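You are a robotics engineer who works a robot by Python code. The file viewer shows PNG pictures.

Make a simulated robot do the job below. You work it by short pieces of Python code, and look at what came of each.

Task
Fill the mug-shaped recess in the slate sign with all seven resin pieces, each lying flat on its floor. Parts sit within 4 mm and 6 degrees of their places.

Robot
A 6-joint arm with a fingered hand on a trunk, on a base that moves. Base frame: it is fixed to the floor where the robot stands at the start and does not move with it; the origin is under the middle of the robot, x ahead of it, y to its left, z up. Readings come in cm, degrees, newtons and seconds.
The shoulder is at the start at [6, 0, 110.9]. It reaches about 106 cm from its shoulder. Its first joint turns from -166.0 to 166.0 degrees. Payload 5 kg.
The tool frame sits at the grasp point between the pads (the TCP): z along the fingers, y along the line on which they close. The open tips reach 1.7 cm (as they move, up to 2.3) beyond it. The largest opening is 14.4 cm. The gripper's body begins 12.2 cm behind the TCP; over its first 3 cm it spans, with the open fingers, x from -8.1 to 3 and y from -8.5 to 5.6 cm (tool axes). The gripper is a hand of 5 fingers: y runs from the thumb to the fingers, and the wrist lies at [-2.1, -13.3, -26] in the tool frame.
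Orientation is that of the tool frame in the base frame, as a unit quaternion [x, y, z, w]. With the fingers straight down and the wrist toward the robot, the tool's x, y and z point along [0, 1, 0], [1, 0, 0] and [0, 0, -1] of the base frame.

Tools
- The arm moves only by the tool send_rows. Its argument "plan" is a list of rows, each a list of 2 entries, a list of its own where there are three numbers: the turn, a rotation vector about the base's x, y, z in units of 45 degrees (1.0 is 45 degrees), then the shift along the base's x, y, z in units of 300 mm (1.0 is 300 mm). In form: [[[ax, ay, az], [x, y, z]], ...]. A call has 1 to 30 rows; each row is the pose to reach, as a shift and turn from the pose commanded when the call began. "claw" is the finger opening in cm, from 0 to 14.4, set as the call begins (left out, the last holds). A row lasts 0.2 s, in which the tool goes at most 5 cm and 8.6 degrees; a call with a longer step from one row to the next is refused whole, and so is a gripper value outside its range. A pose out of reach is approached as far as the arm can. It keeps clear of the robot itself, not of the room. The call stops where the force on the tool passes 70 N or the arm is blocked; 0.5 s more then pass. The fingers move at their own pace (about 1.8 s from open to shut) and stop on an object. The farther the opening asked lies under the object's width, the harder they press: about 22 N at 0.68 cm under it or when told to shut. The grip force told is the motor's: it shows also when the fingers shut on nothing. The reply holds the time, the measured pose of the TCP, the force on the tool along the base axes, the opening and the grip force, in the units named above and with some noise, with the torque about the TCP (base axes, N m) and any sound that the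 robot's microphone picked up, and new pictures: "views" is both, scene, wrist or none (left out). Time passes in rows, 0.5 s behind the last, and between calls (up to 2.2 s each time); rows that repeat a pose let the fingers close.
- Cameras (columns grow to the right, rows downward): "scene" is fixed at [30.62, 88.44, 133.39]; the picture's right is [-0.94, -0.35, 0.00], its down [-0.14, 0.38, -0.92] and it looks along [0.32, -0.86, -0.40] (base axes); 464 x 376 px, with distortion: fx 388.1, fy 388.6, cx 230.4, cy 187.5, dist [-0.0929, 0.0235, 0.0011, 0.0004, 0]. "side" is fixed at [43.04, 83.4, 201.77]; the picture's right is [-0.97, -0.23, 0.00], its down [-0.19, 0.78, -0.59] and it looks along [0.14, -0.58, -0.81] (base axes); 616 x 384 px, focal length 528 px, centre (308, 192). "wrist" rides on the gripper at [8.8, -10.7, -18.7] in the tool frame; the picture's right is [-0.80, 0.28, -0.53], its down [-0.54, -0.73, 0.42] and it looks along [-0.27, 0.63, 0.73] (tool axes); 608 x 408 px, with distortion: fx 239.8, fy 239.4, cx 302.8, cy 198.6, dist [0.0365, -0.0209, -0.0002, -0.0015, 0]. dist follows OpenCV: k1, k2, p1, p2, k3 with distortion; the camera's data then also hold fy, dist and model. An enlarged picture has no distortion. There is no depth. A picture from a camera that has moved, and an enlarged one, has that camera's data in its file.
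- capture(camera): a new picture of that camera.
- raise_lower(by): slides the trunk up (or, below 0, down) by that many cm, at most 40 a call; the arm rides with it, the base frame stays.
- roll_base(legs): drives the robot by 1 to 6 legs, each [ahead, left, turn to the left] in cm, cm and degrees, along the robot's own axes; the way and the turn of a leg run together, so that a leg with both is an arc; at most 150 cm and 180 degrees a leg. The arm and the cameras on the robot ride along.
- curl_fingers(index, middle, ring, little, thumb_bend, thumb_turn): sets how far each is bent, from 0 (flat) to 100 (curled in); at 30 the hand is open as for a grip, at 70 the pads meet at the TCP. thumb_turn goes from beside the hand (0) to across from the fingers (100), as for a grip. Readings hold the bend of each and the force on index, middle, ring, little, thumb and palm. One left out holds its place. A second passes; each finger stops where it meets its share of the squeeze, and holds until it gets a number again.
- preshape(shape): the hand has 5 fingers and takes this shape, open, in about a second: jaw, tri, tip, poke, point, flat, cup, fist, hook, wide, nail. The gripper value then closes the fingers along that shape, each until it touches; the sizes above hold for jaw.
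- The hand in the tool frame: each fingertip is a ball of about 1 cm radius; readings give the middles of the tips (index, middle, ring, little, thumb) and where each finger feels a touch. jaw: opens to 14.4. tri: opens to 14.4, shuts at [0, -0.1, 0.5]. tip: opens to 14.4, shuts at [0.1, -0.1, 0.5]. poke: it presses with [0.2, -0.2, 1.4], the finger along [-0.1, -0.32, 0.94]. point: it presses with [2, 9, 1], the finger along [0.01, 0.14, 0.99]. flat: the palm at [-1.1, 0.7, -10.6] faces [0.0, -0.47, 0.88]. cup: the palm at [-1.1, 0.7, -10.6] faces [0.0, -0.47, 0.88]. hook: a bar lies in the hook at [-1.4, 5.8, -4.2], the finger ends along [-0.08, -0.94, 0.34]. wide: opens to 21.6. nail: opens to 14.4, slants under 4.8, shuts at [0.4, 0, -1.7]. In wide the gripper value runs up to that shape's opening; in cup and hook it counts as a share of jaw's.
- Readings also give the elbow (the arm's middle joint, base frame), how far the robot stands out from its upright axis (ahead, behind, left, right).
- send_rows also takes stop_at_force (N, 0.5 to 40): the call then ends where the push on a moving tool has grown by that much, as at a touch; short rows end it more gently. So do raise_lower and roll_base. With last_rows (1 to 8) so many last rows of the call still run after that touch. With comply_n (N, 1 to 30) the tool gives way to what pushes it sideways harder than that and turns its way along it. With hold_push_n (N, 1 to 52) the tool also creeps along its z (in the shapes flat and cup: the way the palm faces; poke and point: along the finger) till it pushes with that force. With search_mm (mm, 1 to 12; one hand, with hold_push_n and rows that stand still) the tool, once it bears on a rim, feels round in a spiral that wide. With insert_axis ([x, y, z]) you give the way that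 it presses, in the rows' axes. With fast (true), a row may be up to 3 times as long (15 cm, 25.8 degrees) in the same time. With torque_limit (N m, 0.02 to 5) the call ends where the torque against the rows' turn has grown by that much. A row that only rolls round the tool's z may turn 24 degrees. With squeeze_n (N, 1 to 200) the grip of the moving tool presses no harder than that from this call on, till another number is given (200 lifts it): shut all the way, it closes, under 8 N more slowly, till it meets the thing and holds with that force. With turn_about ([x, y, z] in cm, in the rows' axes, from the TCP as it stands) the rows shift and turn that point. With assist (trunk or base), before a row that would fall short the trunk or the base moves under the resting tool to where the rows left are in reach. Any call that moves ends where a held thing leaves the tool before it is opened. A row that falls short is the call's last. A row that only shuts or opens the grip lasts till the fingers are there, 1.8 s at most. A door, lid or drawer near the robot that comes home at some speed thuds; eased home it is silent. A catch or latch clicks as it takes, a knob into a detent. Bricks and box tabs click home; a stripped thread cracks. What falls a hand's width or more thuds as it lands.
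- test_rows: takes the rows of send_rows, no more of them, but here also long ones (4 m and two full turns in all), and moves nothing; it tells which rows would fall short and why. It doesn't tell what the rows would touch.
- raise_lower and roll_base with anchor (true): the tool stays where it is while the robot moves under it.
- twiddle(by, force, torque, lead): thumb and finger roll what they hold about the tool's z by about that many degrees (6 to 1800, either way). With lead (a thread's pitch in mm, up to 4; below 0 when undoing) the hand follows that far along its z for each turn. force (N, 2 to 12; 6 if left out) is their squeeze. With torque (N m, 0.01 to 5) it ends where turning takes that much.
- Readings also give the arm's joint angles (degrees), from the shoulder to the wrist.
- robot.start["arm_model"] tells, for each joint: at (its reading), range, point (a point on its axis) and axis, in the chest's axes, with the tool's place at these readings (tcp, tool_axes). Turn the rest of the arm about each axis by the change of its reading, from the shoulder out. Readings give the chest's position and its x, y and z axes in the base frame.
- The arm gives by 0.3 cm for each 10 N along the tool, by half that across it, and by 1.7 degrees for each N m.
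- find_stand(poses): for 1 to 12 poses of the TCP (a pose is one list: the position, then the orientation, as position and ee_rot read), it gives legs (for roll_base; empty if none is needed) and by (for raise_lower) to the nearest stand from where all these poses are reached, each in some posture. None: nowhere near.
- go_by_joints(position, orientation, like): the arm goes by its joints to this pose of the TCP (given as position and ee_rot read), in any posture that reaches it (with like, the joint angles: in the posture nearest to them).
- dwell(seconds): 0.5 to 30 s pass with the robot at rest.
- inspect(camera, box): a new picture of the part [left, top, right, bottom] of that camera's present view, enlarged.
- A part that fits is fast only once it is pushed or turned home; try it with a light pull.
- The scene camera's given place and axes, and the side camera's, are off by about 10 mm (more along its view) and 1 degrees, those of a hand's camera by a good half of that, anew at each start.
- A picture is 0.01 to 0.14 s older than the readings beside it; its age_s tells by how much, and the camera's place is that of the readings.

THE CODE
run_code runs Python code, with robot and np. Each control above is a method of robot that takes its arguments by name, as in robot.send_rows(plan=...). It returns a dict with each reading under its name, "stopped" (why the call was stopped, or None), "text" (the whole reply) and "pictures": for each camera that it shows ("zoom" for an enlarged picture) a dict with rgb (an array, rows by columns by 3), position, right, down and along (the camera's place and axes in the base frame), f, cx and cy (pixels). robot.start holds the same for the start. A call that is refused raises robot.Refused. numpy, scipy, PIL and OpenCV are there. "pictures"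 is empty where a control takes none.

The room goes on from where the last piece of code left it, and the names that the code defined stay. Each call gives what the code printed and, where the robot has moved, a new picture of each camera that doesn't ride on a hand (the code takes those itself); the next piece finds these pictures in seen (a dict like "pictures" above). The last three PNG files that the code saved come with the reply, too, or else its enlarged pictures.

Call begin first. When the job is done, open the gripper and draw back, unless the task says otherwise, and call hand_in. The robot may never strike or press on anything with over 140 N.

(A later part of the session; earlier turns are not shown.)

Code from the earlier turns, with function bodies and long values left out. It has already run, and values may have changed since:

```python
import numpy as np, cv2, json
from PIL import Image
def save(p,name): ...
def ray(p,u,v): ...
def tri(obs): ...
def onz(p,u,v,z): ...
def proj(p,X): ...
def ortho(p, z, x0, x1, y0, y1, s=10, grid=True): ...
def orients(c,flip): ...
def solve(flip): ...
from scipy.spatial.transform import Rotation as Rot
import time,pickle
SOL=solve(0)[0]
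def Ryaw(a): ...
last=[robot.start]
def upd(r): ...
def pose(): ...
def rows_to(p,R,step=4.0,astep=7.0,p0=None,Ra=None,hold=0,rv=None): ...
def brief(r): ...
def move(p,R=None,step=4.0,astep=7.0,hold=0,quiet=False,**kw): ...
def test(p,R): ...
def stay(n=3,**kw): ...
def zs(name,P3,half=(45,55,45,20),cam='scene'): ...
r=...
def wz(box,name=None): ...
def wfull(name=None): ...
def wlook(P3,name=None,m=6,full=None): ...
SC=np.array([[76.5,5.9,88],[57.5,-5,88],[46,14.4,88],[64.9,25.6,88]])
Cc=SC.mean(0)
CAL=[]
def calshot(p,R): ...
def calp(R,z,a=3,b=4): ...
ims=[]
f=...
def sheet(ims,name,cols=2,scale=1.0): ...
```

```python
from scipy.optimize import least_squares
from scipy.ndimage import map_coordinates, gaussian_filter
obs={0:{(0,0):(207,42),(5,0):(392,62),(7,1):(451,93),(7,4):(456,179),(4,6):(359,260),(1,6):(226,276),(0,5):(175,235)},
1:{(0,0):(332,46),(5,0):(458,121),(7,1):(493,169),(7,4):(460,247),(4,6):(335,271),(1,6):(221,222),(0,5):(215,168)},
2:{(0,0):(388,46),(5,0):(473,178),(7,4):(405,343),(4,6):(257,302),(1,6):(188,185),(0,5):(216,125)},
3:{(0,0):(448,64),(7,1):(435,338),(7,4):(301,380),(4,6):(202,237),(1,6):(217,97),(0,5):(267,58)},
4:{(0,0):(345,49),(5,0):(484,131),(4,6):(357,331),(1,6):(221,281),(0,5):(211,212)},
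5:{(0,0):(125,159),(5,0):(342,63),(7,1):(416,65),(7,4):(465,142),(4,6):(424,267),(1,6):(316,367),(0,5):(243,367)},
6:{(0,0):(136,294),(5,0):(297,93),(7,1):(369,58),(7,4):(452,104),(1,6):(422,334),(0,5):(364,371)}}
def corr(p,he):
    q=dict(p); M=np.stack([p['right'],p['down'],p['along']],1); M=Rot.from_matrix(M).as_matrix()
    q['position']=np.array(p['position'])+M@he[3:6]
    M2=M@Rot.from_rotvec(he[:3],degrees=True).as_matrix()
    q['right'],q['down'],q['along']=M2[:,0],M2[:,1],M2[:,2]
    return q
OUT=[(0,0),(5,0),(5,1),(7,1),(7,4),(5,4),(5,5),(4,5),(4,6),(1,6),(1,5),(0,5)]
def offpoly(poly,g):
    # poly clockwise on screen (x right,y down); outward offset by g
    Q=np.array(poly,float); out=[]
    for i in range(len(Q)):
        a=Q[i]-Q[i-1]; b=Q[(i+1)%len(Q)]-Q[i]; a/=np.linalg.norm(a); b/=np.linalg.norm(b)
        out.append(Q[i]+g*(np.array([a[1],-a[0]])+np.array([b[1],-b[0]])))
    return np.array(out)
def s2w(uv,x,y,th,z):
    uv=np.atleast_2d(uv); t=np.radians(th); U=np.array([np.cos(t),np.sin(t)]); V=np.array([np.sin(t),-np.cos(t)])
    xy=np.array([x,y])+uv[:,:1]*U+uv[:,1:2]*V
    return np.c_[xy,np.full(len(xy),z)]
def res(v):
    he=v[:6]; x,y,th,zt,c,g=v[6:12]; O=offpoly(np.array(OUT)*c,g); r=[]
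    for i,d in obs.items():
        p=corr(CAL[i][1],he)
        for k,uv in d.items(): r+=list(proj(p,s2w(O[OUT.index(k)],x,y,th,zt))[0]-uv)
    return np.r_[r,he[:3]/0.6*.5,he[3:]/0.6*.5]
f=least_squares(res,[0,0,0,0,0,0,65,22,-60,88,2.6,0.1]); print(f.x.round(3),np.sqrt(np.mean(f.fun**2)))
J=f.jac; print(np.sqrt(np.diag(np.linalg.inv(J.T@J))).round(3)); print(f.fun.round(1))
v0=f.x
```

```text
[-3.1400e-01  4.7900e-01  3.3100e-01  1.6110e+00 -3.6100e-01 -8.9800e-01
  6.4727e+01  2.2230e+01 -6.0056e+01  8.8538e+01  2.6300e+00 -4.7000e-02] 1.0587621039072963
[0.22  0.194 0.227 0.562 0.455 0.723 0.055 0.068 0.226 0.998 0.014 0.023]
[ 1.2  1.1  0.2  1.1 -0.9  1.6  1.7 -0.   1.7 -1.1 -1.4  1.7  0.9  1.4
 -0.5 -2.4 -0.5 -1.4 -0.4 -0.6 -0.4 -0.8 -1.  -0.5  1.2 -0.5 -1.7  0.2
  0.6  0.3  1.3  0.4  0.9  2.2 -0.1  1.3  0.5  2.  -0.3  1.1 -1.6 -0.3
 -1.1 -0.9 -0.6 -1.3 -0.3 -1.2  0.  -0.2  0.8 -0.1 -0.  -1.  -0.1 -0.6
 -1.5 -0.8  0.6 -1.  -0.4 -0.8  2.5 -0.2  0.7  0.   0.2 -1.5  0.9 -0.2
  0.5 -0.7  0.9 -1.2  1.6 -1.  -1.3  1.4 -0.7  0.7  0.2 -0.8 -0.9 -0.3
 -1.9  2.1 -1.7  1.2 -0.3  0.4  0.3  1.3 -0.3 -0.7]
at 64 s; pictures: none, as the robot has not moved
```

```python
def edge_pts(p,img,A,B,nout,R=4,n=None,marg=0.25,sign=-1,line=False,minc=4):
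    # A,B 3D ends; nout 3D direction; returns (t, measured pixel) ; sign: gradient along nout
    L=np.linalg.norm(B-A); n=n or max(2,int(L/0.3))
    t=np.linspace(marg/L,1-marg/L,n); X=A+t[:,None]*(B-A)
    uv=proj(p,X); d=proj(p,X+(B-A)/L*0.05)-uv; d/=np.linalg.norm(d,axis=1)[:,None]
    nn=np.c_[-d[:,1],d[:,0]]; s=np.sign(((proj(p,X+nout*0.05)-uv)*nn).sum(1)); nn*=s[:,None]
    o=np.arange(-R-1,R+1.01,0.25); acc=0
    for a in (-1.5,0,1.5):
        S=uv[:,None,:]+o[None,:,None]*nn[:,None,:]+a*d[:,None,:]
        acc=acc+map_coordinates(img,[S[...,1]-PIX,S[...,0]-PIX],order=1,mode='nearest')/3
    G=(acc[:,8:]-acc[:,:-8])*sign if not line else (acc[:,8:]+acc[:,:-8])/2-acc[:,4:-4]
    oo=o[4:-4]; k=G.argmax(1); ok=(k>0)&(k<len(oo)-1)
    kk=np.clip(k,1,len(oo)-2); i=np.arange(n); g0,g1,g2=G[i,kk-1],G[i,kk],G[i,kk+1]
    off=oo[kk]+0.25*0.5*(g0-g2)/np.minimum(g0-2*g1+g2,-1e-6)
    H,W=img.shape; ok&=(uv[:,0]>R+2)&(uv[:,0]<W-R-2)&(uv[:,1]>R+2)&(uv[:,1]<H-R-2)&(g1>minc)
    return t[ok],(uv+off[:,None]*nn)[ok],nn[ok]
PIX=0.5
ISL=[(5,2),(6,2),(6,3),(5,3)]
def sign_segs(s):
    x,y,th,zt,c,g,dep,u0,u1,w0,w1=s; segs=[]
    for poly,gg,sg in ((OUT,g,1),(ISL,-g,-1)):
        O=offpoly(np.array(poly)*c,gg); T=s2w(O,x,y,th,zt)
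        for i in range(len(O)):
            A,B=T[i],T[(i+1)%len(O)]; d=(B-A)/np.linalg.norm(B-A); n=np.array([-d[1],d[0],0])*sg  # toward slate
            segs.append(('top',A,B,n)); segs.append(('bot',A-[0,0,dep],B-[0,0,dep],n))
    T=s2w(np.array([(u0,w0),(u1,w0),(u1,w1),(u0,w1)]),x,y,th,zt)
    for i in range(4):
        A,B=T[i],T[(i+1)%4]; d=(B-A)/np.linalg.norm(B-A); segs.append(('out',A,B,np.array([-d[1],d[0],0])))
    for a,b in [((k,0.3),(k,4.7)) for k in (1,2,3,4)]+[((0.3,k),(4.7,k)) for k in (1,2,3,4)]:
        A,B=s2w(np.array([a,b])*c,x,y,th,zt-dep); d=(B-A)/np.linalg.norm(B-A); segs.append(('grid',A,B,np.array([-d[1],d[0],0])))
    return segs
def sign_meas(p,s,R=4,kinds=('top','bot','out','grid')):
    g=gaussian_filter(p['rgb'].astype(float).mean(2),0.7); M=[]
    for j,(k,A,B,n) in enumerate(sign_segs(s)):
        if k not in kinds: continue
        cam=(p['position']-(A+B)/2); a=cam@n/cam[2]
        if k=='top':
            if a>0.03: t,m,nn=edge_pts(p,g,A,B,n,R,sign=-1,minc=25)
            elif a<-0.3: t,m,nn=edge_pts(p,g,A,B,n,min(R,2),sign=1,minc=8)
            else: continue
        elif k=='bot':
            if a<-0.15: t,m,nn=edge_pts(p,g,A,B,n,R,sign=-1,minc=25)
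            else: continue
        elif k=='out':
            if a<-0.03: t,m,nn=edge_pts(p,g,A,B,n,R,sign=1,minc=8)
            else: continue
        else: t,m,nn=edge_pts(p,g,A,B,n,R,line=True,minc=1.2)
        if len(t): M.append((j,t,m,nn))
    return M
def seg_res(p,segs,M):
    X=np.concatenate([segs[j][1]+t[:,None]*(segs[j][2]-segs[j][1]) for j,t,m,nn in M])
    return ((proj(p,X)-np.concatenate([m for j,t,m,nn in M]))*np.concatenate([nn for j,t,m,nn in M])).sum(1)
p=corr(CAL[1][1],v0[:6]); t=np.radians(v0[8]); U=np.array([np.cos(t),np.sin(t)]); V=np.array([np.sin(t),-np.cos(t)])
for uv in [(321,15),(527,143),(434,394),(67,256)]:
    q=onz(p,*uv,v0[9])[:2]-v0[6:8]; print(q@U,q@V)
```

```text
-2.247908210257577 -1.9268822882731496
20.775931707425265 -1.8757324296257518
20.90283014264715 20.171454487702327
-2.2909987864440504 20.15706593841353
at 64 s; pictures: none, as the robot has not moved
```

```python
def fit_all(pics,he,s,free=True,sig=(0.1,0.05),iters=(6,4,3),fixz=None,E=None):
    n=len(pics); E=np.zeros((n,6)) if E is None else E
    for R in iters:
        Ms=[sign_meas(corr(corr(p,he),e),s,R) for p,e in zip(pics,E)]
        def res(v):
            h=v[:6]; ss=v[6:17]; EE=v[17:].reshape(n,6); segs=sign_segs(ss)
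            r=[seg_res(corr(corr(p,h),e),segs,M) for p,e,M in zip(pics,EE,Ms)]
            r=np.concatenate(r); r=np.sign(r)*np.sqrt(np.log1p((r/0.5)**2))*0.5
            return np.r_[r,h[:3]/0.6,h[3:]/0.6,(EE[:,:3]/sig[0]).ravel(),(EE[:,3:]/sig[1]).ravel(),0 if fixz is None else (ss[3]-fixz)/0.01]
        f=least_squares(res,np.r_[he,s,E.ravel()],x_scale='jac',max_nfev=25)
        he,s,E=f.x[:6],f.x[6:17],f.x[17:].reshape(n,6)
    segs=sign_segs(s)
    print('med',[round(float(np.median(abs(seg_res(corr(corr(p,he),e),segs,M)))),2) for p,e,M in zip(pics,E,Ms)])
    J=f.jac; sd=np.sqrt(np.diag(np.linalg.inv(J.T@J)))
    print('he',he.round(3),sd[:6].round(3)); print('s',s.round(3),sd[6:17].round(3)); print(E.round(3))
    return he,s,E
np.set_printoptions(suppress=True,linewidth=150)
s0=np.r_[v0[6:11],0.02,0.6,-2.27,20.83,-1.9,20.16]
t0=time.time(); he,S,E=fit_all([c[1] for c in CAL],v0[:6],s0); print(time.time()-t0)
def draw(p,segs,name=None,sc=2,col=(255,0,0)):
    im=cv2.resize(p['rgb'],None,fx=sc,fy=sc,interpolation=cv2.INTER_CUBIC)
    for sg in segs:
        a,b=proj(p,np.array([sg[1],sg[2]]))*sc-0.5
        cv2.line(im,tuple((a*16).astype(int)),tuple((b*16).astype(int)),col,1,cv2.LINE_AA,4)
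    if name: Image.fromarray(im).save(name)
    return im
draw(corr(corr(CAL[3][1],he),E[3]),sign_segs(S),'d.png');
```

```text
med [0.16, 0.09, 0.09, 0.15, 0.06, 0.07, 0.07]
he [0.129 0.612 0.142 0.655 0.465 0.138] [0.23  0.186 0.307 0.324 0.261 0.438]
s [ 64.606  22.194 -59.733  87.141   2.614   0.019   0.755  -2.411  20.735  -2.015  20.225] [0.102 0.106 0.418 0.644 0.019 0.003 0.011 0.019 0.155 0.016 0.151]
[[-0.027  0.071 -0.028 -0.009  0.03   0.042]
 [ 0.061 -0.035  0.052  0.01  -0.031 -0.024]
 [-0.007  0.002 -0.078  0.009  0.052 -0.012]
 [ 0.013 -0.01   0.083 -0.026 -0.014  0.024]
 [ 0.036 -0.033  0.068 -0.01  -0.04   0.001]
 [-0.02   0.041 -0.053  0.021  0.018  0.064]
 [-0.052 -0.018 -0.041  0.009 -0.012 -0.093]]
32.24047565460205
at 64 s; pictures: d.png
```

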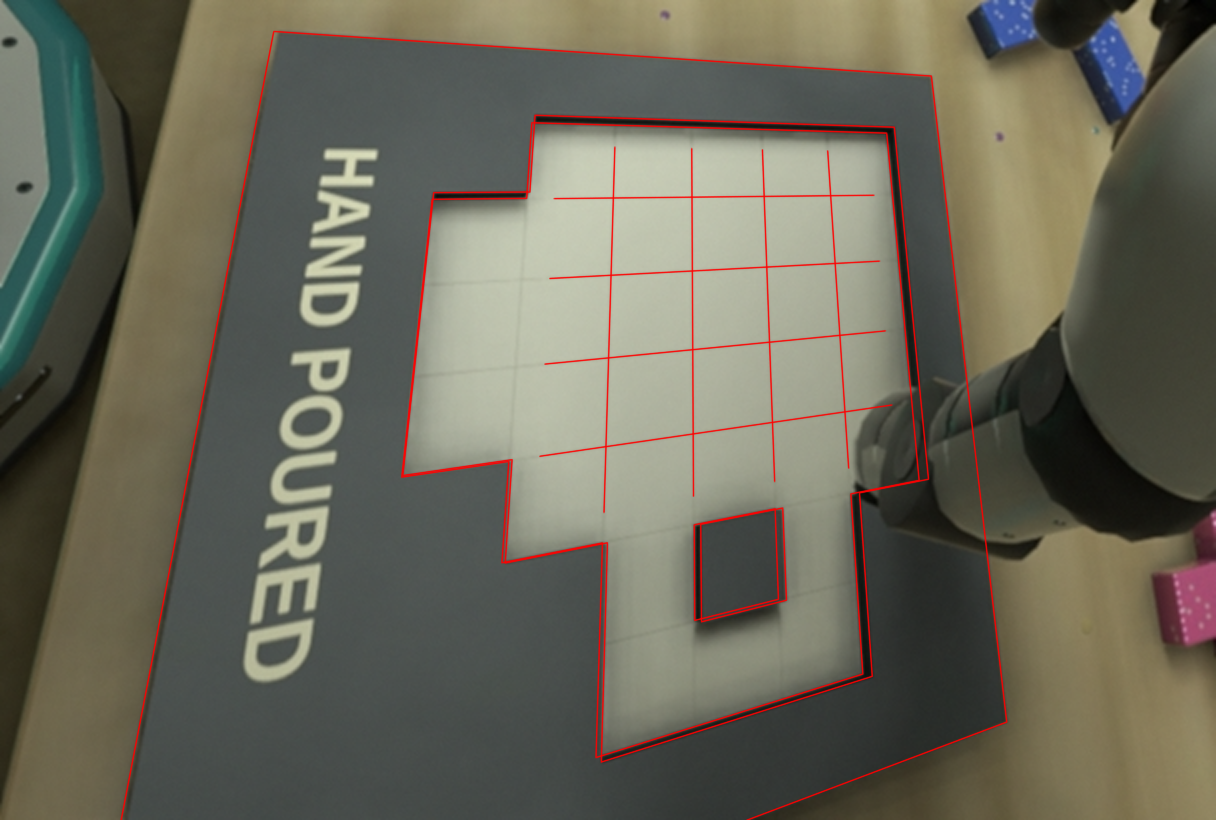

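```python
C=[corr(corr(c[1],he),e) for c,e in zip(CAL,E)]
print(tri([(C[0],78.5,170.5),(C[1],194.5,92.5),(C[2],248,42.5),(C[3],332.5,7.5),(C[4],186,112.5),(C[5],79,373.5)]))
PC={'N':(50,30),'V':(71,33),'T':(82,42),'O':(87,30),'X':(87,13.5),'Z':(98.5,8),'Y':(72,-8)}
VIEW={k:[] for k in PC}
def box3(c,h=6.5,z=86): return np.array([[c[0]+a,c[1]+b,z] for a in (-h,h) for b in (-h,h)])
def circ(c,h=6.,z=86): return np.array([[c[0]+h*np.cos(a),c[1]+h*np.sin(a),z] for a in np.arange(0,6.28,0.4)])
def shots(keys):
    upd(robot.dwell(seconds=0.5)); f=wfull(); out=[]
    for k in keys:
        z=wlook(circ(PC[k]),full=corr(f,he),m=0); VIEW[k].append(z); out.append(z['rgb'])
    return f,out
move([60,15,102],Ryaw(0))
move([62,27,100],Ryaw(0),hold=2); f1,a=shots(['N','V'])
move([82,27,100],Ryaw(0),hold=2); f2,b=shots(['V','T','O'])
move([83,5,100],Ryaw(0),hold=2); f3,c=shots(['X'])
sheet(a+b+c,'sh.png'); sheet([f1['rgb'],f2['rgb'],f3['rgb']],'sf.png')
```

```text
(array([54.67, 22.42, 84.97]), array([0.01, 0.03, 0.02, 0.03, 0.02, 0.02]))
t 65.8 p [59.81, 15.1, 101.74] yaw 0.2 z [-0.001 -0.007 -1.   ] F [-0.1, -0.6, -0.3] op 9.94 gf 0.1 stop None
t 67.4 p [62.23, 27.17, 100.28] yaw -0.2 z [-0.001  0.004 -1.   ] F [-0.4, 0.3, -0.4] op 9.94 gf 0.1 stop None
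t 69.5 p [81.63, 26.8, 100.26] yaw 0.0 z [-0.001  0.004 -1.   ] F [0.2, -0.7, 1.0] op 9.95 gf 0.0 stop None
t 71.7 p [82.91, 4.95, 99.6] yaw 0.5 z [ 0.001 -0.004 -1.   ] F [0.4, -0.6, 0.6] op 9.95 gf 0.0 stop None
at 72 s; pictures: scene, side, sh.png, sf.png
```

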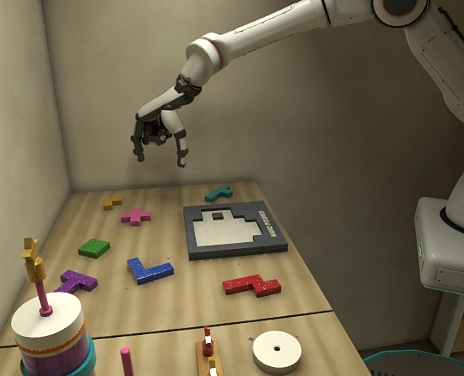

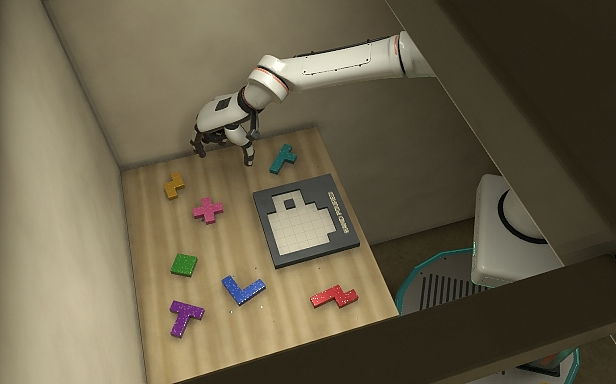

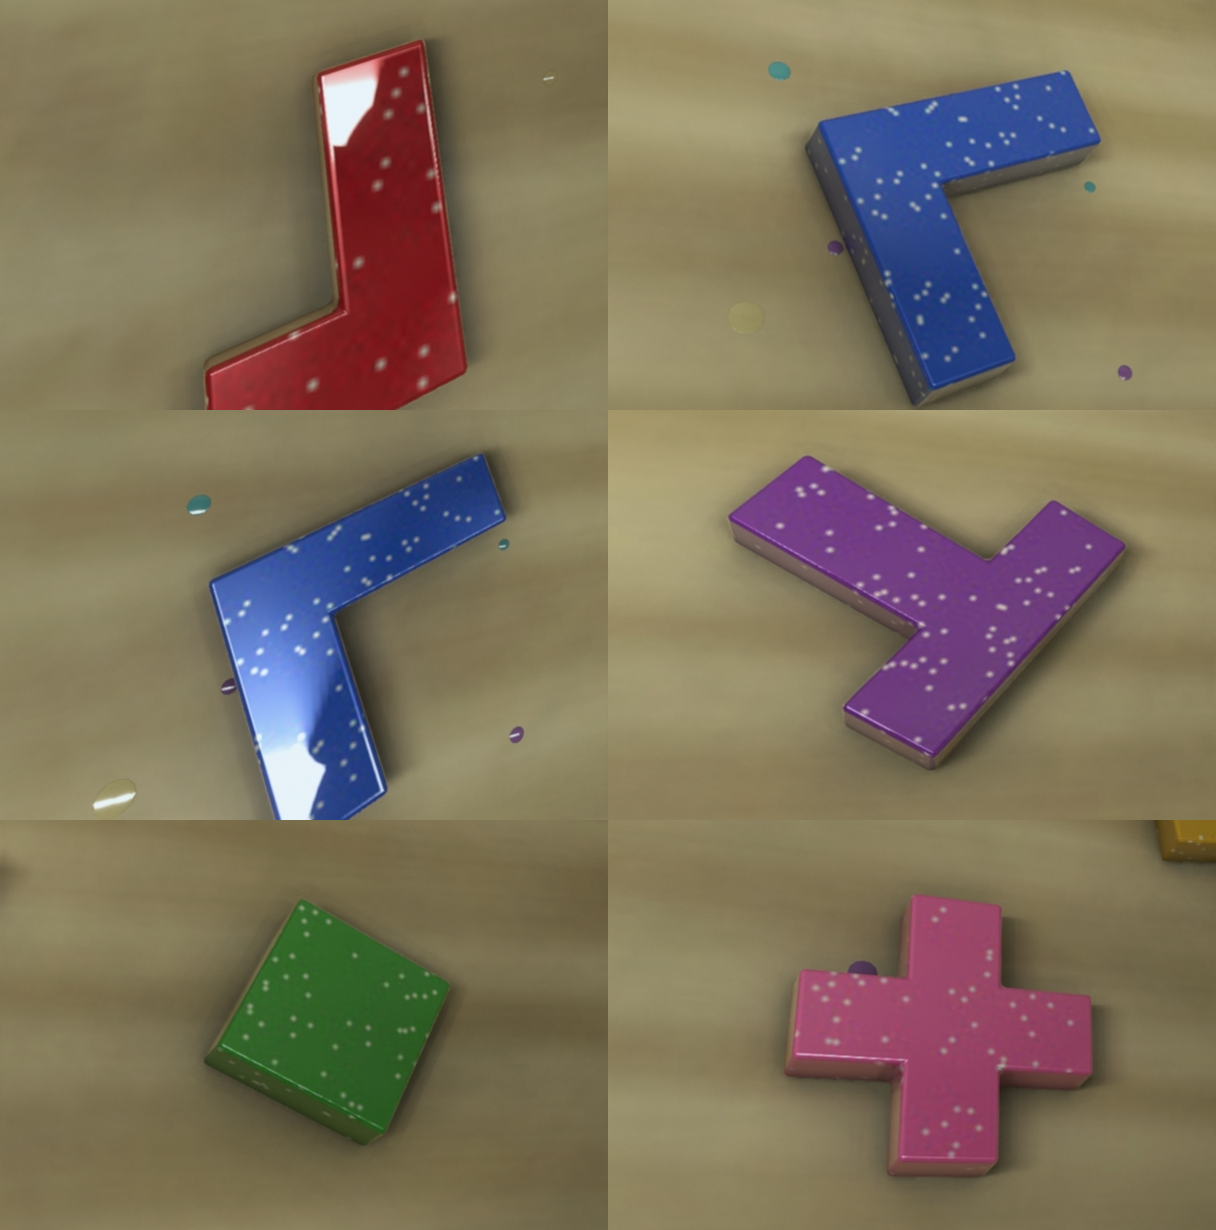

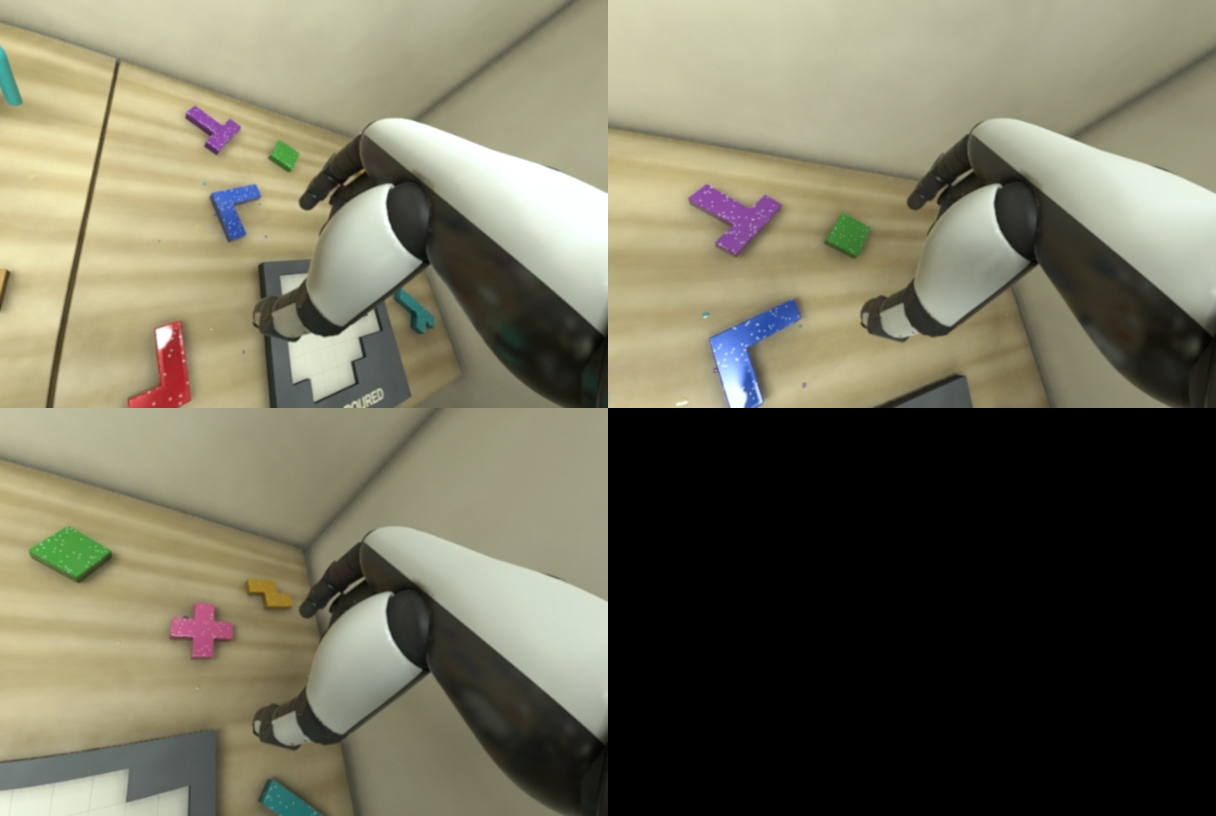

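```python
f4,d=shots(['Z','Y','O'])
ZT=84.97
F3=corr(f3,he); F2=corr(f2,he); F1=corr(f1,he)
for nm,p,uv in [('corner',F3,(306,547-408)),('back',F3,(10,462-408)),('back',F2,(10,129)),('right',F3,(352,790-408)),('right',F3,(345,750-408)),('right',F2,(1050-608,395)),('frontright',F1,(461,375)),('left',F1,(119,62)),('left',F1,(52,400))]:
    q=onz(p,*uv,ZT); print(nm,q.round(1),'depth %.1f side %.1f'%(q[:2]@[.864,.504],q[:2]@[-.504,.864]))
def outline(cs):
    cs=set(cs); ed={}
    for a,b in cs:
        if (a,b-1) not in cs: ed[(a,b)]=(a+1,b)
        if (a+1,b) not in cs: ed[(a+1,b)]=(a+1,b+1)
        if (a,b+1) not in cs: ed[(a+1,b+1)]=(a,b+1)
        if (a-1,b) not in cs: ed[(a,b+1)]=(a,b)
    p=min(ed); L=[p]
    while ed[L[-1]]!=p: L.append(ed[L[-1]])
    L=np.array(L); keep=[i for i in range(len(L)) if tuple(L[i]-L[i-1])!=tuple(L[(i+1)%len(L)]-L[i])]
    return L[keep]
# each piece is modelled in the cells of its place in the mug; pose = (x,y of its centroid, heading of the mug's column axis)
CELLS={k:sorted(v[0]) for k,v in SOL.items()}
CEN={k:np.mean(v,0)+0.5 for k,v in CELLS.items()}
POLY={k:outline(v)-CEN[k] for k,v in CELLS.items()}
print(POLY['N'])
sheet([ortho(corr(VIEW[k][0],he),ZT+1.3,PC[k][0]-7,PC[k][0]+7,PC[k][1]-7,PC[k][1]+7,28) for k in 'NVTOXZY'],'sh.png',cols=3)
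```

```text
corner [116.8   4.8  85. ] depth 103.3 side -54.7
back [93.5 43.  85. ] depth 102.4 side -10.0
back [84.8 57.8 85. ] depth 102.4 side 7.2
right [ 77.3 -17.6  85. ] depth 57.9 side -54.2
right [ 81.7 -15.2  85. ] depth 63.0 side -54.3
right [ 79.8 -16.9  85. ] depth 60.4 side -54.8
frontright [ 65.3 -23.9  85. ] depth 44.4 side -53.5
left [83.4 58.9 85. ] depth 101.7 side 8.9
left [46.  37.2 85. ] depth 58.5 side 8.9
[[-0.9 -0.9]
 [ 0.1 -0.9]
 [ 0.1 -1.9]
 [ 1.1 -1.9]
 [ 1.1  0.1]
 [ 0.1  0.1]
 [ 0.1  2.1]
 [-0.9  2.1]]
at 73 s; pictures: scene, side, sh.png
```

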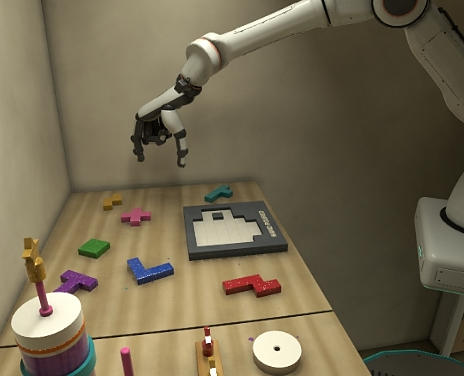

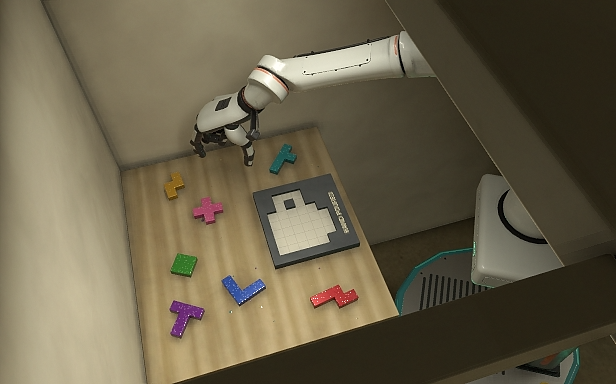

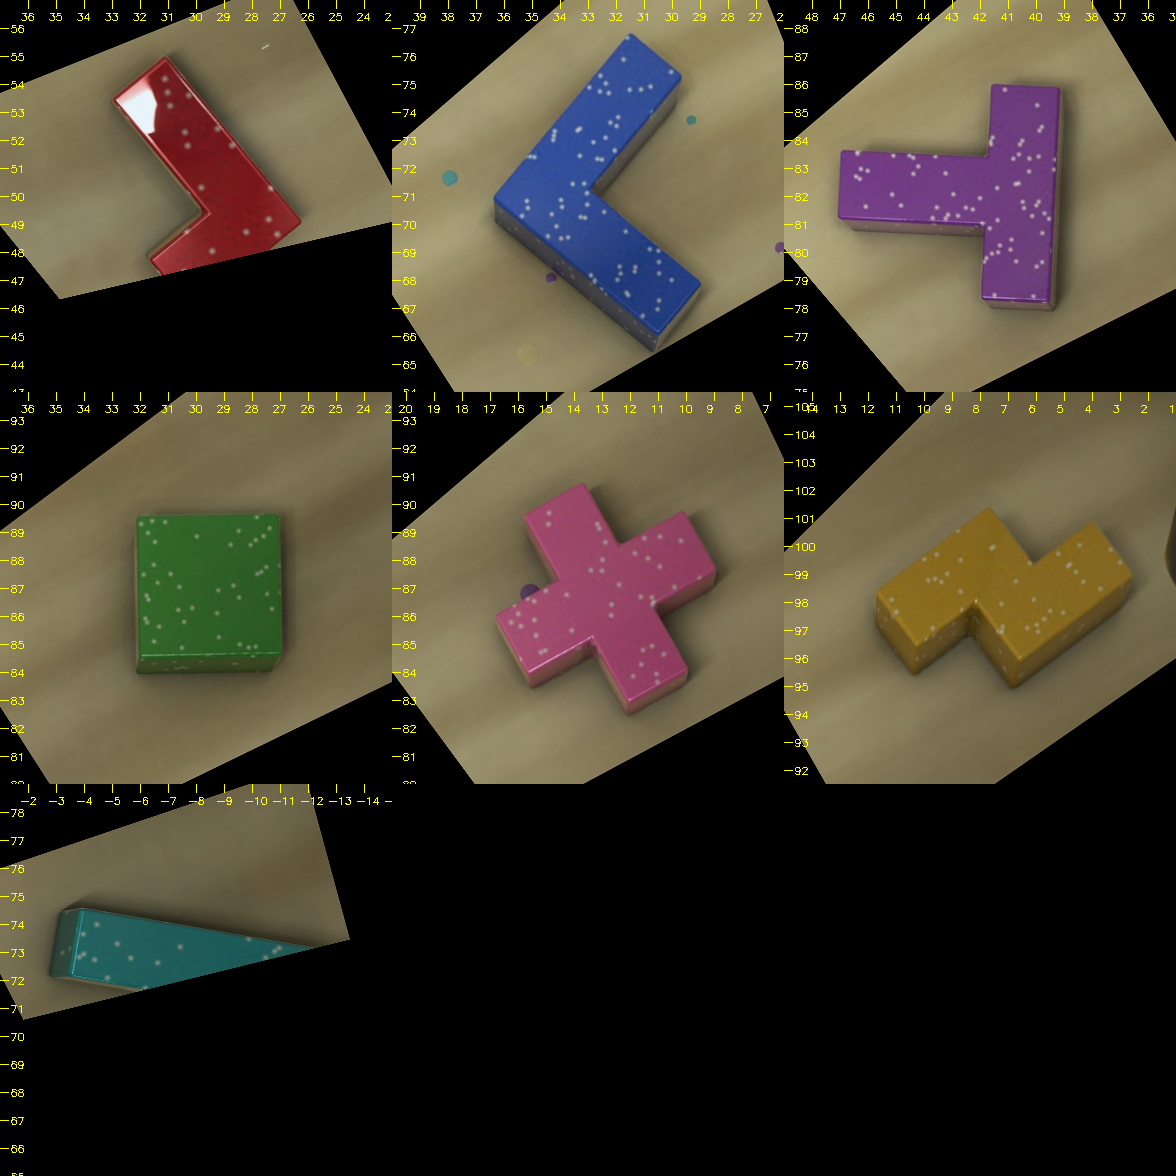

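```python
CELL=S[4]; SH=0.09; TH=1.3
def piece_segs(k,x,y,th,zt,sh=None,thick=None,tilt=None):
    sh=SH if sh is None else sh; thick=TH if thick is None else thick
    T=s2w(offpoly(POLY[k]*CELL,-sh),x,y,th,zt); segs=[]
    if tilt is not None: T[:,2]+=(T[:,0]-x)*tilt[0]+(T[:,1]-y)*tilt[1]
    for i in range(len(T)):
        A,B=T[i],T[(i+1)%len(T)]; d=(B-A)/np.linalg.norm(B-A); n=np.array([-d[1],d[0],0])
        segs.append(('top',A,B,n)); segs.append(('bot',A-[0,0,thick],B-[0,0,thick],n))
    return segs
COL={'N':(125,25,32),'V':(38,65,140),'T':(112,48,128),'O':(50,105,40),'X':(170,72,105),'Z':(135,100,28),'Y':(35,98,95)}
def chroma(a):
    a=np.asarray(a,float)+6; return a/a.sum(-1,keepdims=True)
def cmap(p,k):
    c=chroma(cv2.GaussianBlur(p['rgb'].astype(np.float32),(0,0),0.8)); d=np.linalg.norm(c-chroma(COL[k]),axis=-1)
    return np.clip(1-d/(0.13 if k in 'ZY' else 0.17),0,1)*100
def piece_meas(p,k,segs,R,cm=None,bot=True,mask=None):
    cm=cmap(p,k) if cm is None else cm; M=[]
    for j,(kd,A,B,n) in enumerate(segs):
        cam=(p['position']-(A+B)/2); a=cam@n/cam[2]
        if kd=='top' and (a<0 or a>0.15): t,m,nn=edge_pts(p,cm,A,B,n,R,sign=-1,minc=8,marg=0.3)
        elif kd=='bot' and bot and a>0.25: t,m,nn=edge_pts(p,cm,A,B,n,R,sign=-1,minc=3,marg=0.4)
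        else: continue
        if mask is not None and len(t):
            ok=~mask[np.clip(m[:,1].astype(int),0,mask.shape[0]-1),np.clip(m[:,0].astype(int),0,mask.shape[1]-1)]; t,m,nn=t[ok],m[ok],nn[ok]
        if len(t): M.append((j,t,m,nn))
    return M
def coarse(p,k,x,y,th,zt,rng=1.5,arng=12):
    s=10; h=9; cm=cmap(p,k); q=dict(p); q['rgb']=np.clip(cm+1,0,255).astype(np.float32)
    o=ortho(q,zt-0.2,x-h,x+h,y-h,y+h,s,grid=False); w=np.where(o>0.5,np.where(o>36,1.,-0.5),0).astype(np.float32); best=None
    for a in np.arange(th-arng,th+arng+.1,1.5):
        T=s2w(POLY[k]*CELL,0,0,a,0); hh=h-rng; n=int(2*hh*s); t=np.zeros((n,n),np.uint8)
        cv2.fillPoly(t,[np.round(np.c_[(hh-T[:,1])*s-.5,(hh-T[:,0])*s-.5]*16).astype(np.int32)],1,8,4)
        m=cv2.matchTemplate(w,t.astype(np.float32),cv2.TM_CCORR); i,j=np.unravel_index(m.argmax(),m.shape)
        if best is None or m[i,j]>best[0]: best=(m[i,j],x+rng-i/s,y+rng-j/s,a)
    return best[1:]
def fit_piece(pics,k,x,y,th,zt,freez=False,freedim=False,do_coarse=True,Rs=(8,5,3),tilt=False,masks=None,quiet=False):
    if do_coarse: x,y,th=coarse(pics[0],k,x,y,th,zt)
    v=np.array([x,y,th,zt,SH,TH,0,0.]); cms=[cmap(p,k) for p in pics]; masks=masks or [None]*len(pics)
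    idx=[0,1,2]+([3] if freez else [])+([4,5] if freedim else [])+([6,7] if tilt else [])
    mk=lambda u: piece_segs(k,*u[:6],tilt=u[6:8])
    for R in Rs:
        Ms=[piece_meas(p,k,mk(v),R,cm,bot=freedim,mask=ma) for p,cm,ma in zip(pics,cms,masks)]
        def res(w):
            u=v.copy(); u[idx]=w; sg=mk(u); return np.concatenate([seg_res(p,sg,M) for p,M in zip(pics,Ms) if M])
        f=least_squares(res,v[idx],loss='cauchy',f_scale=R/5); v[idx]=f.x
    if not quiet: print(k,v.round(3),'n',len(f.fun),'med %.2f'%np.median(abs(f.fun)))
    return v
TH0={'N':131.7,'Y':171.7,'Z':-53,'O':-89,'T':178,'V':49,'X':-63}
ims=[]; PP={}
for k in 'VTOXZN':
    pics=[corr(p,he) for p in VIEW[k][:1]]
    v=fit_piece(pics,k,*PC[k],TH0[k],ZT+1.3,freedim=True,freez=False); PP[k]=v[:3]
    ims.append(draw(pics[0],piece_segs(k,*v[:6]),sc=1,col=(255,255,0)))
sheet(ims,'sh.png')
A,B=[corr(p,he) for p in VIEW['V']]
print(tri([(A,963-608,119),(B,366,537-410)]),tri([(A,1125-608,372),(B,517,734-410)]),tri([(A,779-608,70),(B,199,504-410)]))
```

```text
V [71.246 32.461 50.307 86.27   0.095  1.3    0.     0.   ] n 97 med 0.21
T [ 82.151  42.102 177.189  86.27    0.077   1.3     0.      0.   ] n 97 med 0.15
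O [ 87.034  29.532 -88.959  86.27    0.066   1.291   0.      0.   ] n 64 med 0.07
X [ 86.805  12.84  -60.86   86.27    0.046   1.349   0.      0.   ] n 111 med 0.22
Z [ 98.583   7.121 -53.14   86.27    0.049   1.245   0.      0.   ] n 119 med 0.23
N [-28.255  40.83  131.637  86.27  -60.218   1.3     0.      0.   ] n 3 med 0.00
(array([73.  , 33.46, 86.83]), array([0.11, 0.11])) (array([69.73, 25.92, 85.18]), array([0.11, 0.11])) (array([72.29, 38.14, 85.24]), array([0.11, 0.11]))
at 73 s; pictures: sh.png
```

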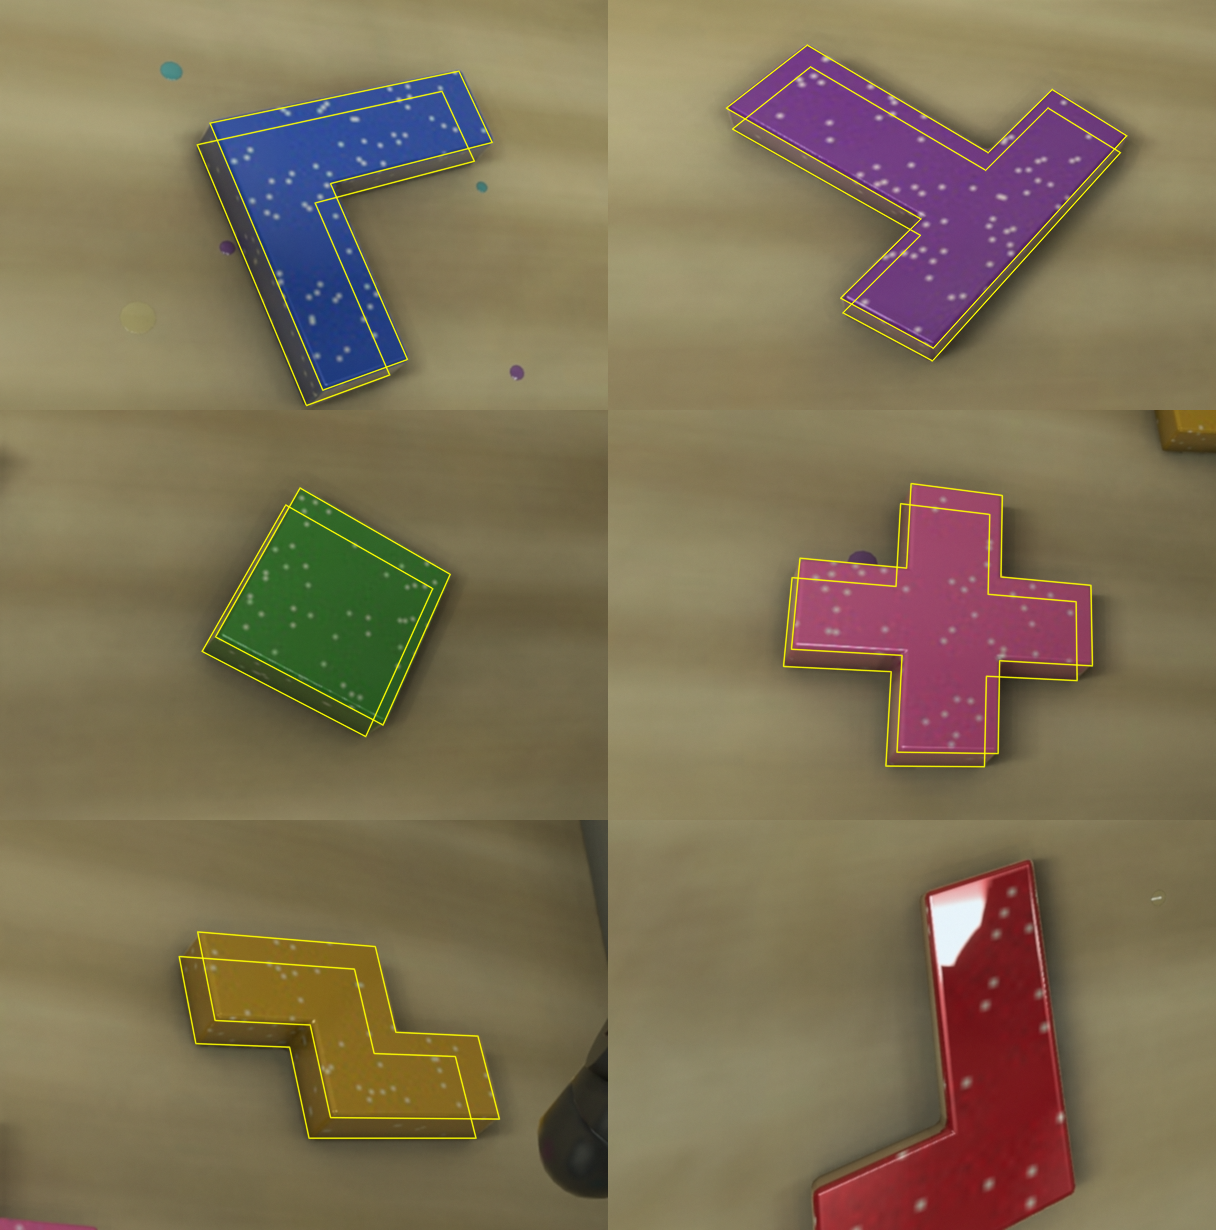

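```python
TH=1.5; SH=0.085
PP['N']=np.array([49.3,29.3,131.7]); PP['Y']=np.array([72.4,-8.6,171.7])
def target(k,S_=None):
    S_=S if S_ is None else S_
    return np.r_[s2w(CEN[k]*S_[4],*S_[:3],0)[0,:2],S_[2]]
# grip: (point in mug cells, direction of tool y relative to column axis heading, width in cells, shape)
G={'O':((3,5),90,2,'tri'),'T':((3.5,1.9),180,1,'tri'),'Z':((1.35,1),90,2,'tri'),'N':((2,3.7),180,2,'tri'),'Y':((1,2.65),180,2,'tri'),'X':((4.5,3.5),90,3,'tip'),'V':((6.5,2.7),0,1,'tri')}
def wrap(a): return (a+180)%360-180
def grip_pose(k,pp,g=None):
    g=g or G[k]; xy=s2w((np.array(g[0])-CEN[k])*CELL,pp[0],pp[1],pp[2],0)[0,:2]
    return xy,wrap(pp[2]+g[1])
for k in G:
    for nm,pp in (('pick',PP[k]),('place',target(k))):
        xy,a=grip_pose(k,pp); print(k,nm,xy.round(1),round(a,1),test([*xy,ZT+1.8],Ryaw(a))['text'].split('\nfingertips')[0])
```

```text
O pick [87.  29.5] 1.0 every row is in reach
O place [57.3  8.8] 30.3 every row is in reach
T pick [82.3 44.2] -2.8 every row is in reach
T place [64.9 11.8] 120.3 every row is in reach
Z pick [98.3  7.4] 36.9 would fall short: row 3 (row 3: the arm is stretched; short by 6.3 cm and 11.0 degrees; no clear posture reaches the last pose from here; it does with the base 20.0 cm ahead and 0.0 to the left; it does with the tool turned by [-4.0, -30.0, 0.0] degrees about the base axes; with assist the robot looks for a place from which the rows are in reach)
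Z place [64.1 17.8] 30.3 every row is in reach
N pick [48.7 29.1] -48.3 every row is in reach
N place [58.9 12.8] 120.3 every row is in reach
Y pick [71.5 -9.1] -8.3 every row is in reach
Y place [59.9 16.4] 120.3 every row is in reach
X pick [86.8 12.8] 29.1 every row is in reach
X place [62.6  7.4] 30.3 every row is in reach
V pick [73.5 32.7] 50.3 every row is in reach
V place [67.1  4. ] -59.7 every row is in reach
at 73 s; pictures: scene, side
```

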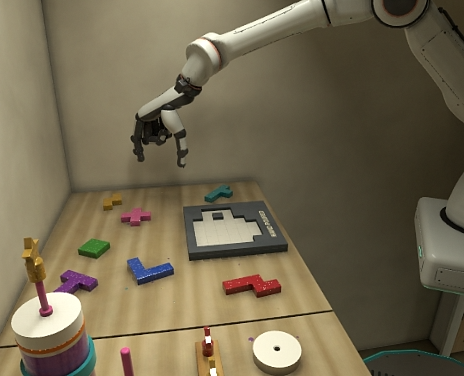

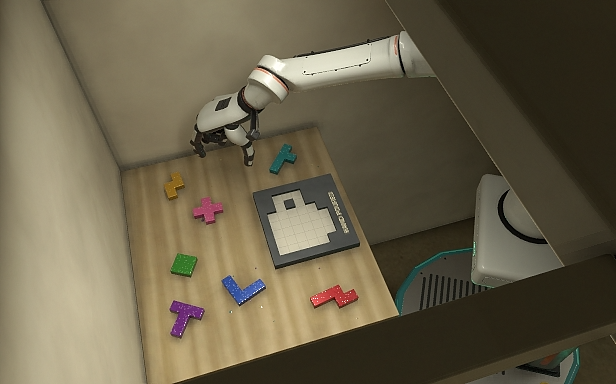

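```python
poses=[]
for k in G:
    for nm,pp in (('pick',PP[k]),('place',target(k))):
        if (k,nm) in (('X','place'),('N','place'),('X','pick'),('O','pick')): continue
        xy,a=grip_pose(k,pp); poses.append([*map(float,xy),ZT+1.8,*map(float,Ryaw(a).as_quat())])
        if k=='Z' and nm=='pick': poses.append([*map(float,xy),ZT+10,*map(float,Ryaw(a).as_quat())])
print(robot.find_stand(poses=poses)['text'])
xy,a=grip_pose('Z',PP['Z'])
for z in (ZT+1.8,ZT+8):
  for aa in (a,a-15,a-30,a-60,a-90): print(z,aa,test([*xy,z],Ryaw(aa))['text'].split('\nfingertips')[0])
print(last[0]['text'])
save(robot.inspect(camera='scene',box=[264,176,464,376])['pictures']['zoom'],'a.png')
save(robot.inspect(camera='side',box=[340,160,616,384])['pictures']['zoom'],'b.png')
```

```text
legs: [[15.0, 7.5, 0.0], [0.0, 0.0, 15.0]]
by: -10.0
86.77 36.85967523038468 would fall short: row 3 (row 3: the arm is stretched; short by 6.3 cm and 11.0 degrees; no clear posture reaches the last pose from here; it does with the base 20.0 cm ahead and 0.0 to the left; it does with the tool turned by [-4.0, -30.0, 0.0] degrees about the base axes; with assist the robot looks for a place from which the rows are in reach)
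86.77 21.85967523038468 would fall short: row 3 (row 3: the arm is stretched; short by 4.7 cm and 5.0 degrees; no clear posture reaches the last pose from here; it does with the base 10.0 cm ahead and 0.0 to the left; it does with the tool turned by [11.0, -28.0, 0.0] degrees about the base axes; with assist the robot looks for a place from which the rows are in reach)
86.77 6.859675230384681 would fall short: row 3 (row 3: the arm is stretched; short by 3.6 cm and 1.0 degrees; no clear posture reaches the last pose from here; it does with the base 10.0 cm ahead and 0.0 to the left; it does with the tool turned by [3.0, -30.0, 0.0] degrees about the base axes; with assist the robot looks for a place from which the rows are in reach)
86.77 -23.14032476961532 would fall short: row 3 (row 3: the arm is stretched; short by 3.9 cm and 5.0 degrees; no clear posture reaches the last pose from here; it does with the base 10.0 cm ahead and 0.0 to the left; it does with the tool turned by [11.0, -28.0, 0.0] degrees about the base axes; with assist the robot looks for a place from which the rows are in reach)
86.77 -53.14032476961532 would fall short: row 3, 4 (row 3: the arm is stretched; short by 1.4 cm and 3.0 degrees; no clear posture reaches the last pose from here; it does with the base 20.0 cm ahead and 0.0 to the left; with assist the robot looks for a place from which the rows are in reach)
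92.97 36.85967523038468 would fall short: row 3 (row 3: the arm is stretched; short by 5.7 cm and 12.0 degrees; no clear posture reaches the last pose from here; it does with the base 20.0 cm ahead and 0.0 to the left; it does with the tool turned by [-4.0, -30.0, 0.0] degrees about the base axes; with assist the robot looks for a place from which the rows are in reach)
92.97 21.85967523038468 would fall short: row 3 (row 3: the arm is stretched; short by 4.5 cm and 6.0 degrees; no clear posture reaches the last pose from here; it does with the base 10.0 cm ahead and 0.0 to the left; it does with the tool turned by [11.0, -28.0, 0.0] degrees about the base axes; with assist the robot looks for a place from which the rows are in reach)
92.97 6.859675230384681 would fall short: row 3 (row 3: the arm is stretched; short by 3.6 cm and 1.0 degrees; no clear posture reaches the last pose from here; it does with the base 10.0 cm ahead and 0.0 to the left; it does with the tool turned by [3.0, -30.0, 0.0] degrees about the base axes; with assist the robot looks for a place from which the rows are in reach)
92.97 -23.14032476961532 would fall short: row 3 (row 3: the arm is stretched; short by 3.7 cm and 5.0 degrees; no clear posture reaches the last pose from here; it does with the base 10.0 cm ahead and 0.0 to the left; it does with the tool turned by [11.0, -28.0, 0.0] degrees about the base axes; with assist the robot looks for a place from which the rows are in reach)
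92.97 -53.14032476961532 would fall short: row 3, 4 (row 3: the arm is stretched; short by 1.5 cm and 5.0 degrees; no clear posture reaches the last pose from here; it does with the base 20.0 cm ahead and 0.0 to the left; with assist the robot looks for a place from which the rows are in reach)
clock: 72.7
position: [82.9, 4.96, 99.6]
ee_rot: [0.704, 0.71, -0.003, 0.003]
ft_force: [-0.3, 0.5, 0.0]
mean force: [-0.12, 0.11, 0.17]
moment: [-0.01, 0.02, -0.01]
opening: 9.95
gripper_force: 0.0
shape: tip
bend: [42.0, 93.0, 95.0, 96.0, 43.0, 99.0]
finger forces: [0.0, 0.1, 0.0, 0.1, 0.0, 0.0]
fingertips: [[-0.08, 5.98, 0.6], [-1.32, -0.48, -6.76], [-3.49, -0.97, -7.84], [-5.09, -1.09, -8.81], [-0.01, -6.07, 0.48]]
joint angles: [-2.6, 35.8, 0.0, 75.8, -12.3, 36.2, -5.3]
elbow: [29.74, 0.96, 137.22]
trunk travel left (down, up): [-51.8, 7.2]
robot x, y, heading: [-0.23, 0.24, -0.3]
stands out: [91.0, 31.9, 31.9, 31.9]
chest position: [0.09, -0.0, 110.73]
chest axes: [[1.0, 0.0, -0.0016], [0.0, 1.0, -0.0005], [0.0016, 0.0005, 1.0]]
at 73 s; pictures: scene, side, a.png, b.png
```

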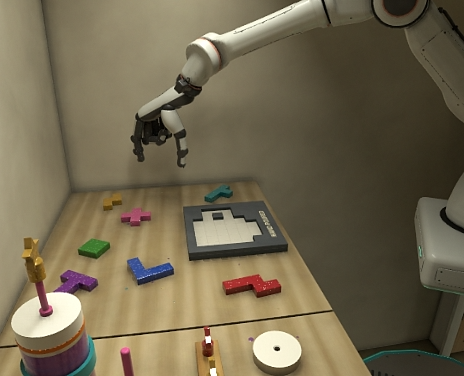

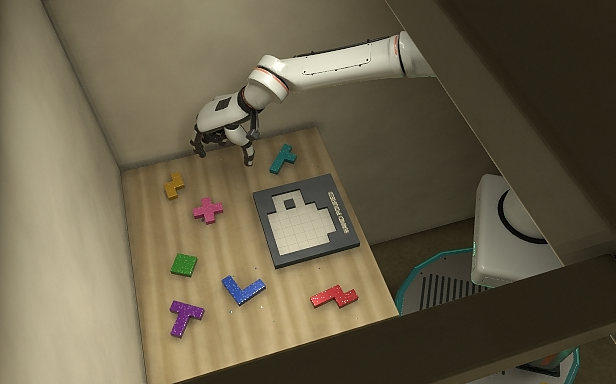

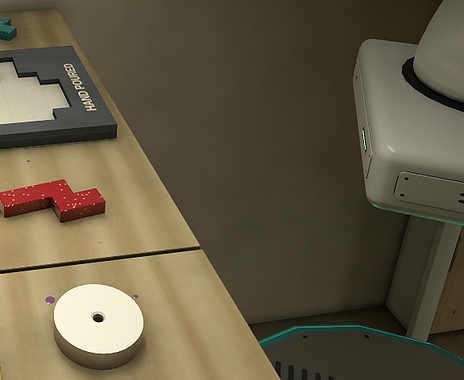

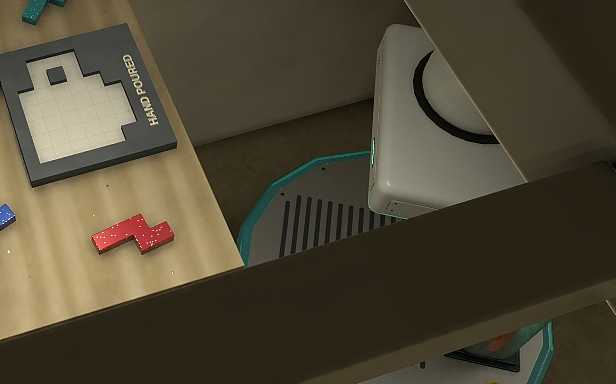

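```python
move([58,14,103],Ryaw(0))
r=upd(robot.roll_base(legs=[[14,-4,0]],stop_at_force=15)); print(r['text'])
for k in G:
    for nm,pp in (('pick',PP[k]),('place',target(k))):
        xy,a=grip_pose(k,pp); print(k,nm,xy.round(1),round(a,1),test([*xy,ZT+1.8],Ryaw(a))['text'].split('\nfingertips')[0])
```

```text
t 74.6 p [57.94, 13.92, 103.64] yaw -0.2 z [ 0.014  0.003 -1.   ] F [0.2, 1.0, -0.6] op 9.95 gf 0.0 stop None
clock: 78.1
position: [71.71, 9.96, 103.39]
ee_rot: [0.708, 0.706, 0.003, -0.001]
ft_force: [-0.3, -0.3, 0.6]
moment: [-0.01, -0.01, 0.02]
opening: 9.95
gripper_force: 0.0
shape: tip
bend: [42.0, 93.0, 95.0, 96.0, 43.0, 99.0]
finger forces: [0.1, 0.0, 0.0, 0.0, 0.0, 0.0]
fingertips: [[-0.08, 5.98, 0.6], [-1.32, -0.48, -6.76], [-3.49, -0.97, -7.84], [-5.09, -1.09, -8.81], [-0.01, -6.07, 0.48]]
joint angles: [-16.9, -2.2, 0.0, 121.9, -31.2, 30.3, 27.6]
elbow: [22.29, -3.21, 146.53]
trunk travel left (down, up): [-51.8, 7.2]
robot x, y, heading: [13.82, -3.86, -0.1]
stands out: [66.0, 31.9, 31.9, 31.9]
chest position: [13.8, -4.0, 110.8]
chest axes: [[1.0, 0.0002, -0.0006], [-0.0002, 1.0, -0.0007], [0.0006, 0.0007, 1.0]]
O pick [87.  29.5] 1.0 every row is in reach
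O place [57.3  8.8] 30.3 would fall short: row 3 (row 3: joint 3 at its end (1 is at the shoulder); short by 3.8 cm and 5.0 degrees; the last pose is in reach with the trunk moved by -10.0 cm; with assist the robot looks for a place from which the rows are in reach)
T pick [82.3 44.2] -2.8 every row is in reach
T place [64.9 11.8] 120.3 every row is in reach
Z pick [98.3  7.4] 36.9 every row is in reach
Z place [64.1 17.8] 30.3 every row is in reach
N pick [48.7 29.1] -48.3 every row is in reach
N place [58.9 12.8] 120.3 every row is in reach
Y pick [71.5 -9.1] -8.3 would fall short: row 4 (row 4: the arm can't take that pose from this posture; short by 2.6 cm and 1.0 degrees; another posture of the arm reaches the last pose; with assist the robot looks for a place from which the rows are in reach)
Y place [59.9 16.4] 120.3 every row is in reach
X pick [86.8 12.8] 29.1 every row is in reach
X place [62.6  7.4] 30.3 every row is in reach
V pick [73.5 32.7] 50.3 every row is in reach
V place [67.1  4. ] -59.7 every row is in reach
at 78 s; pictures: scene, side
```

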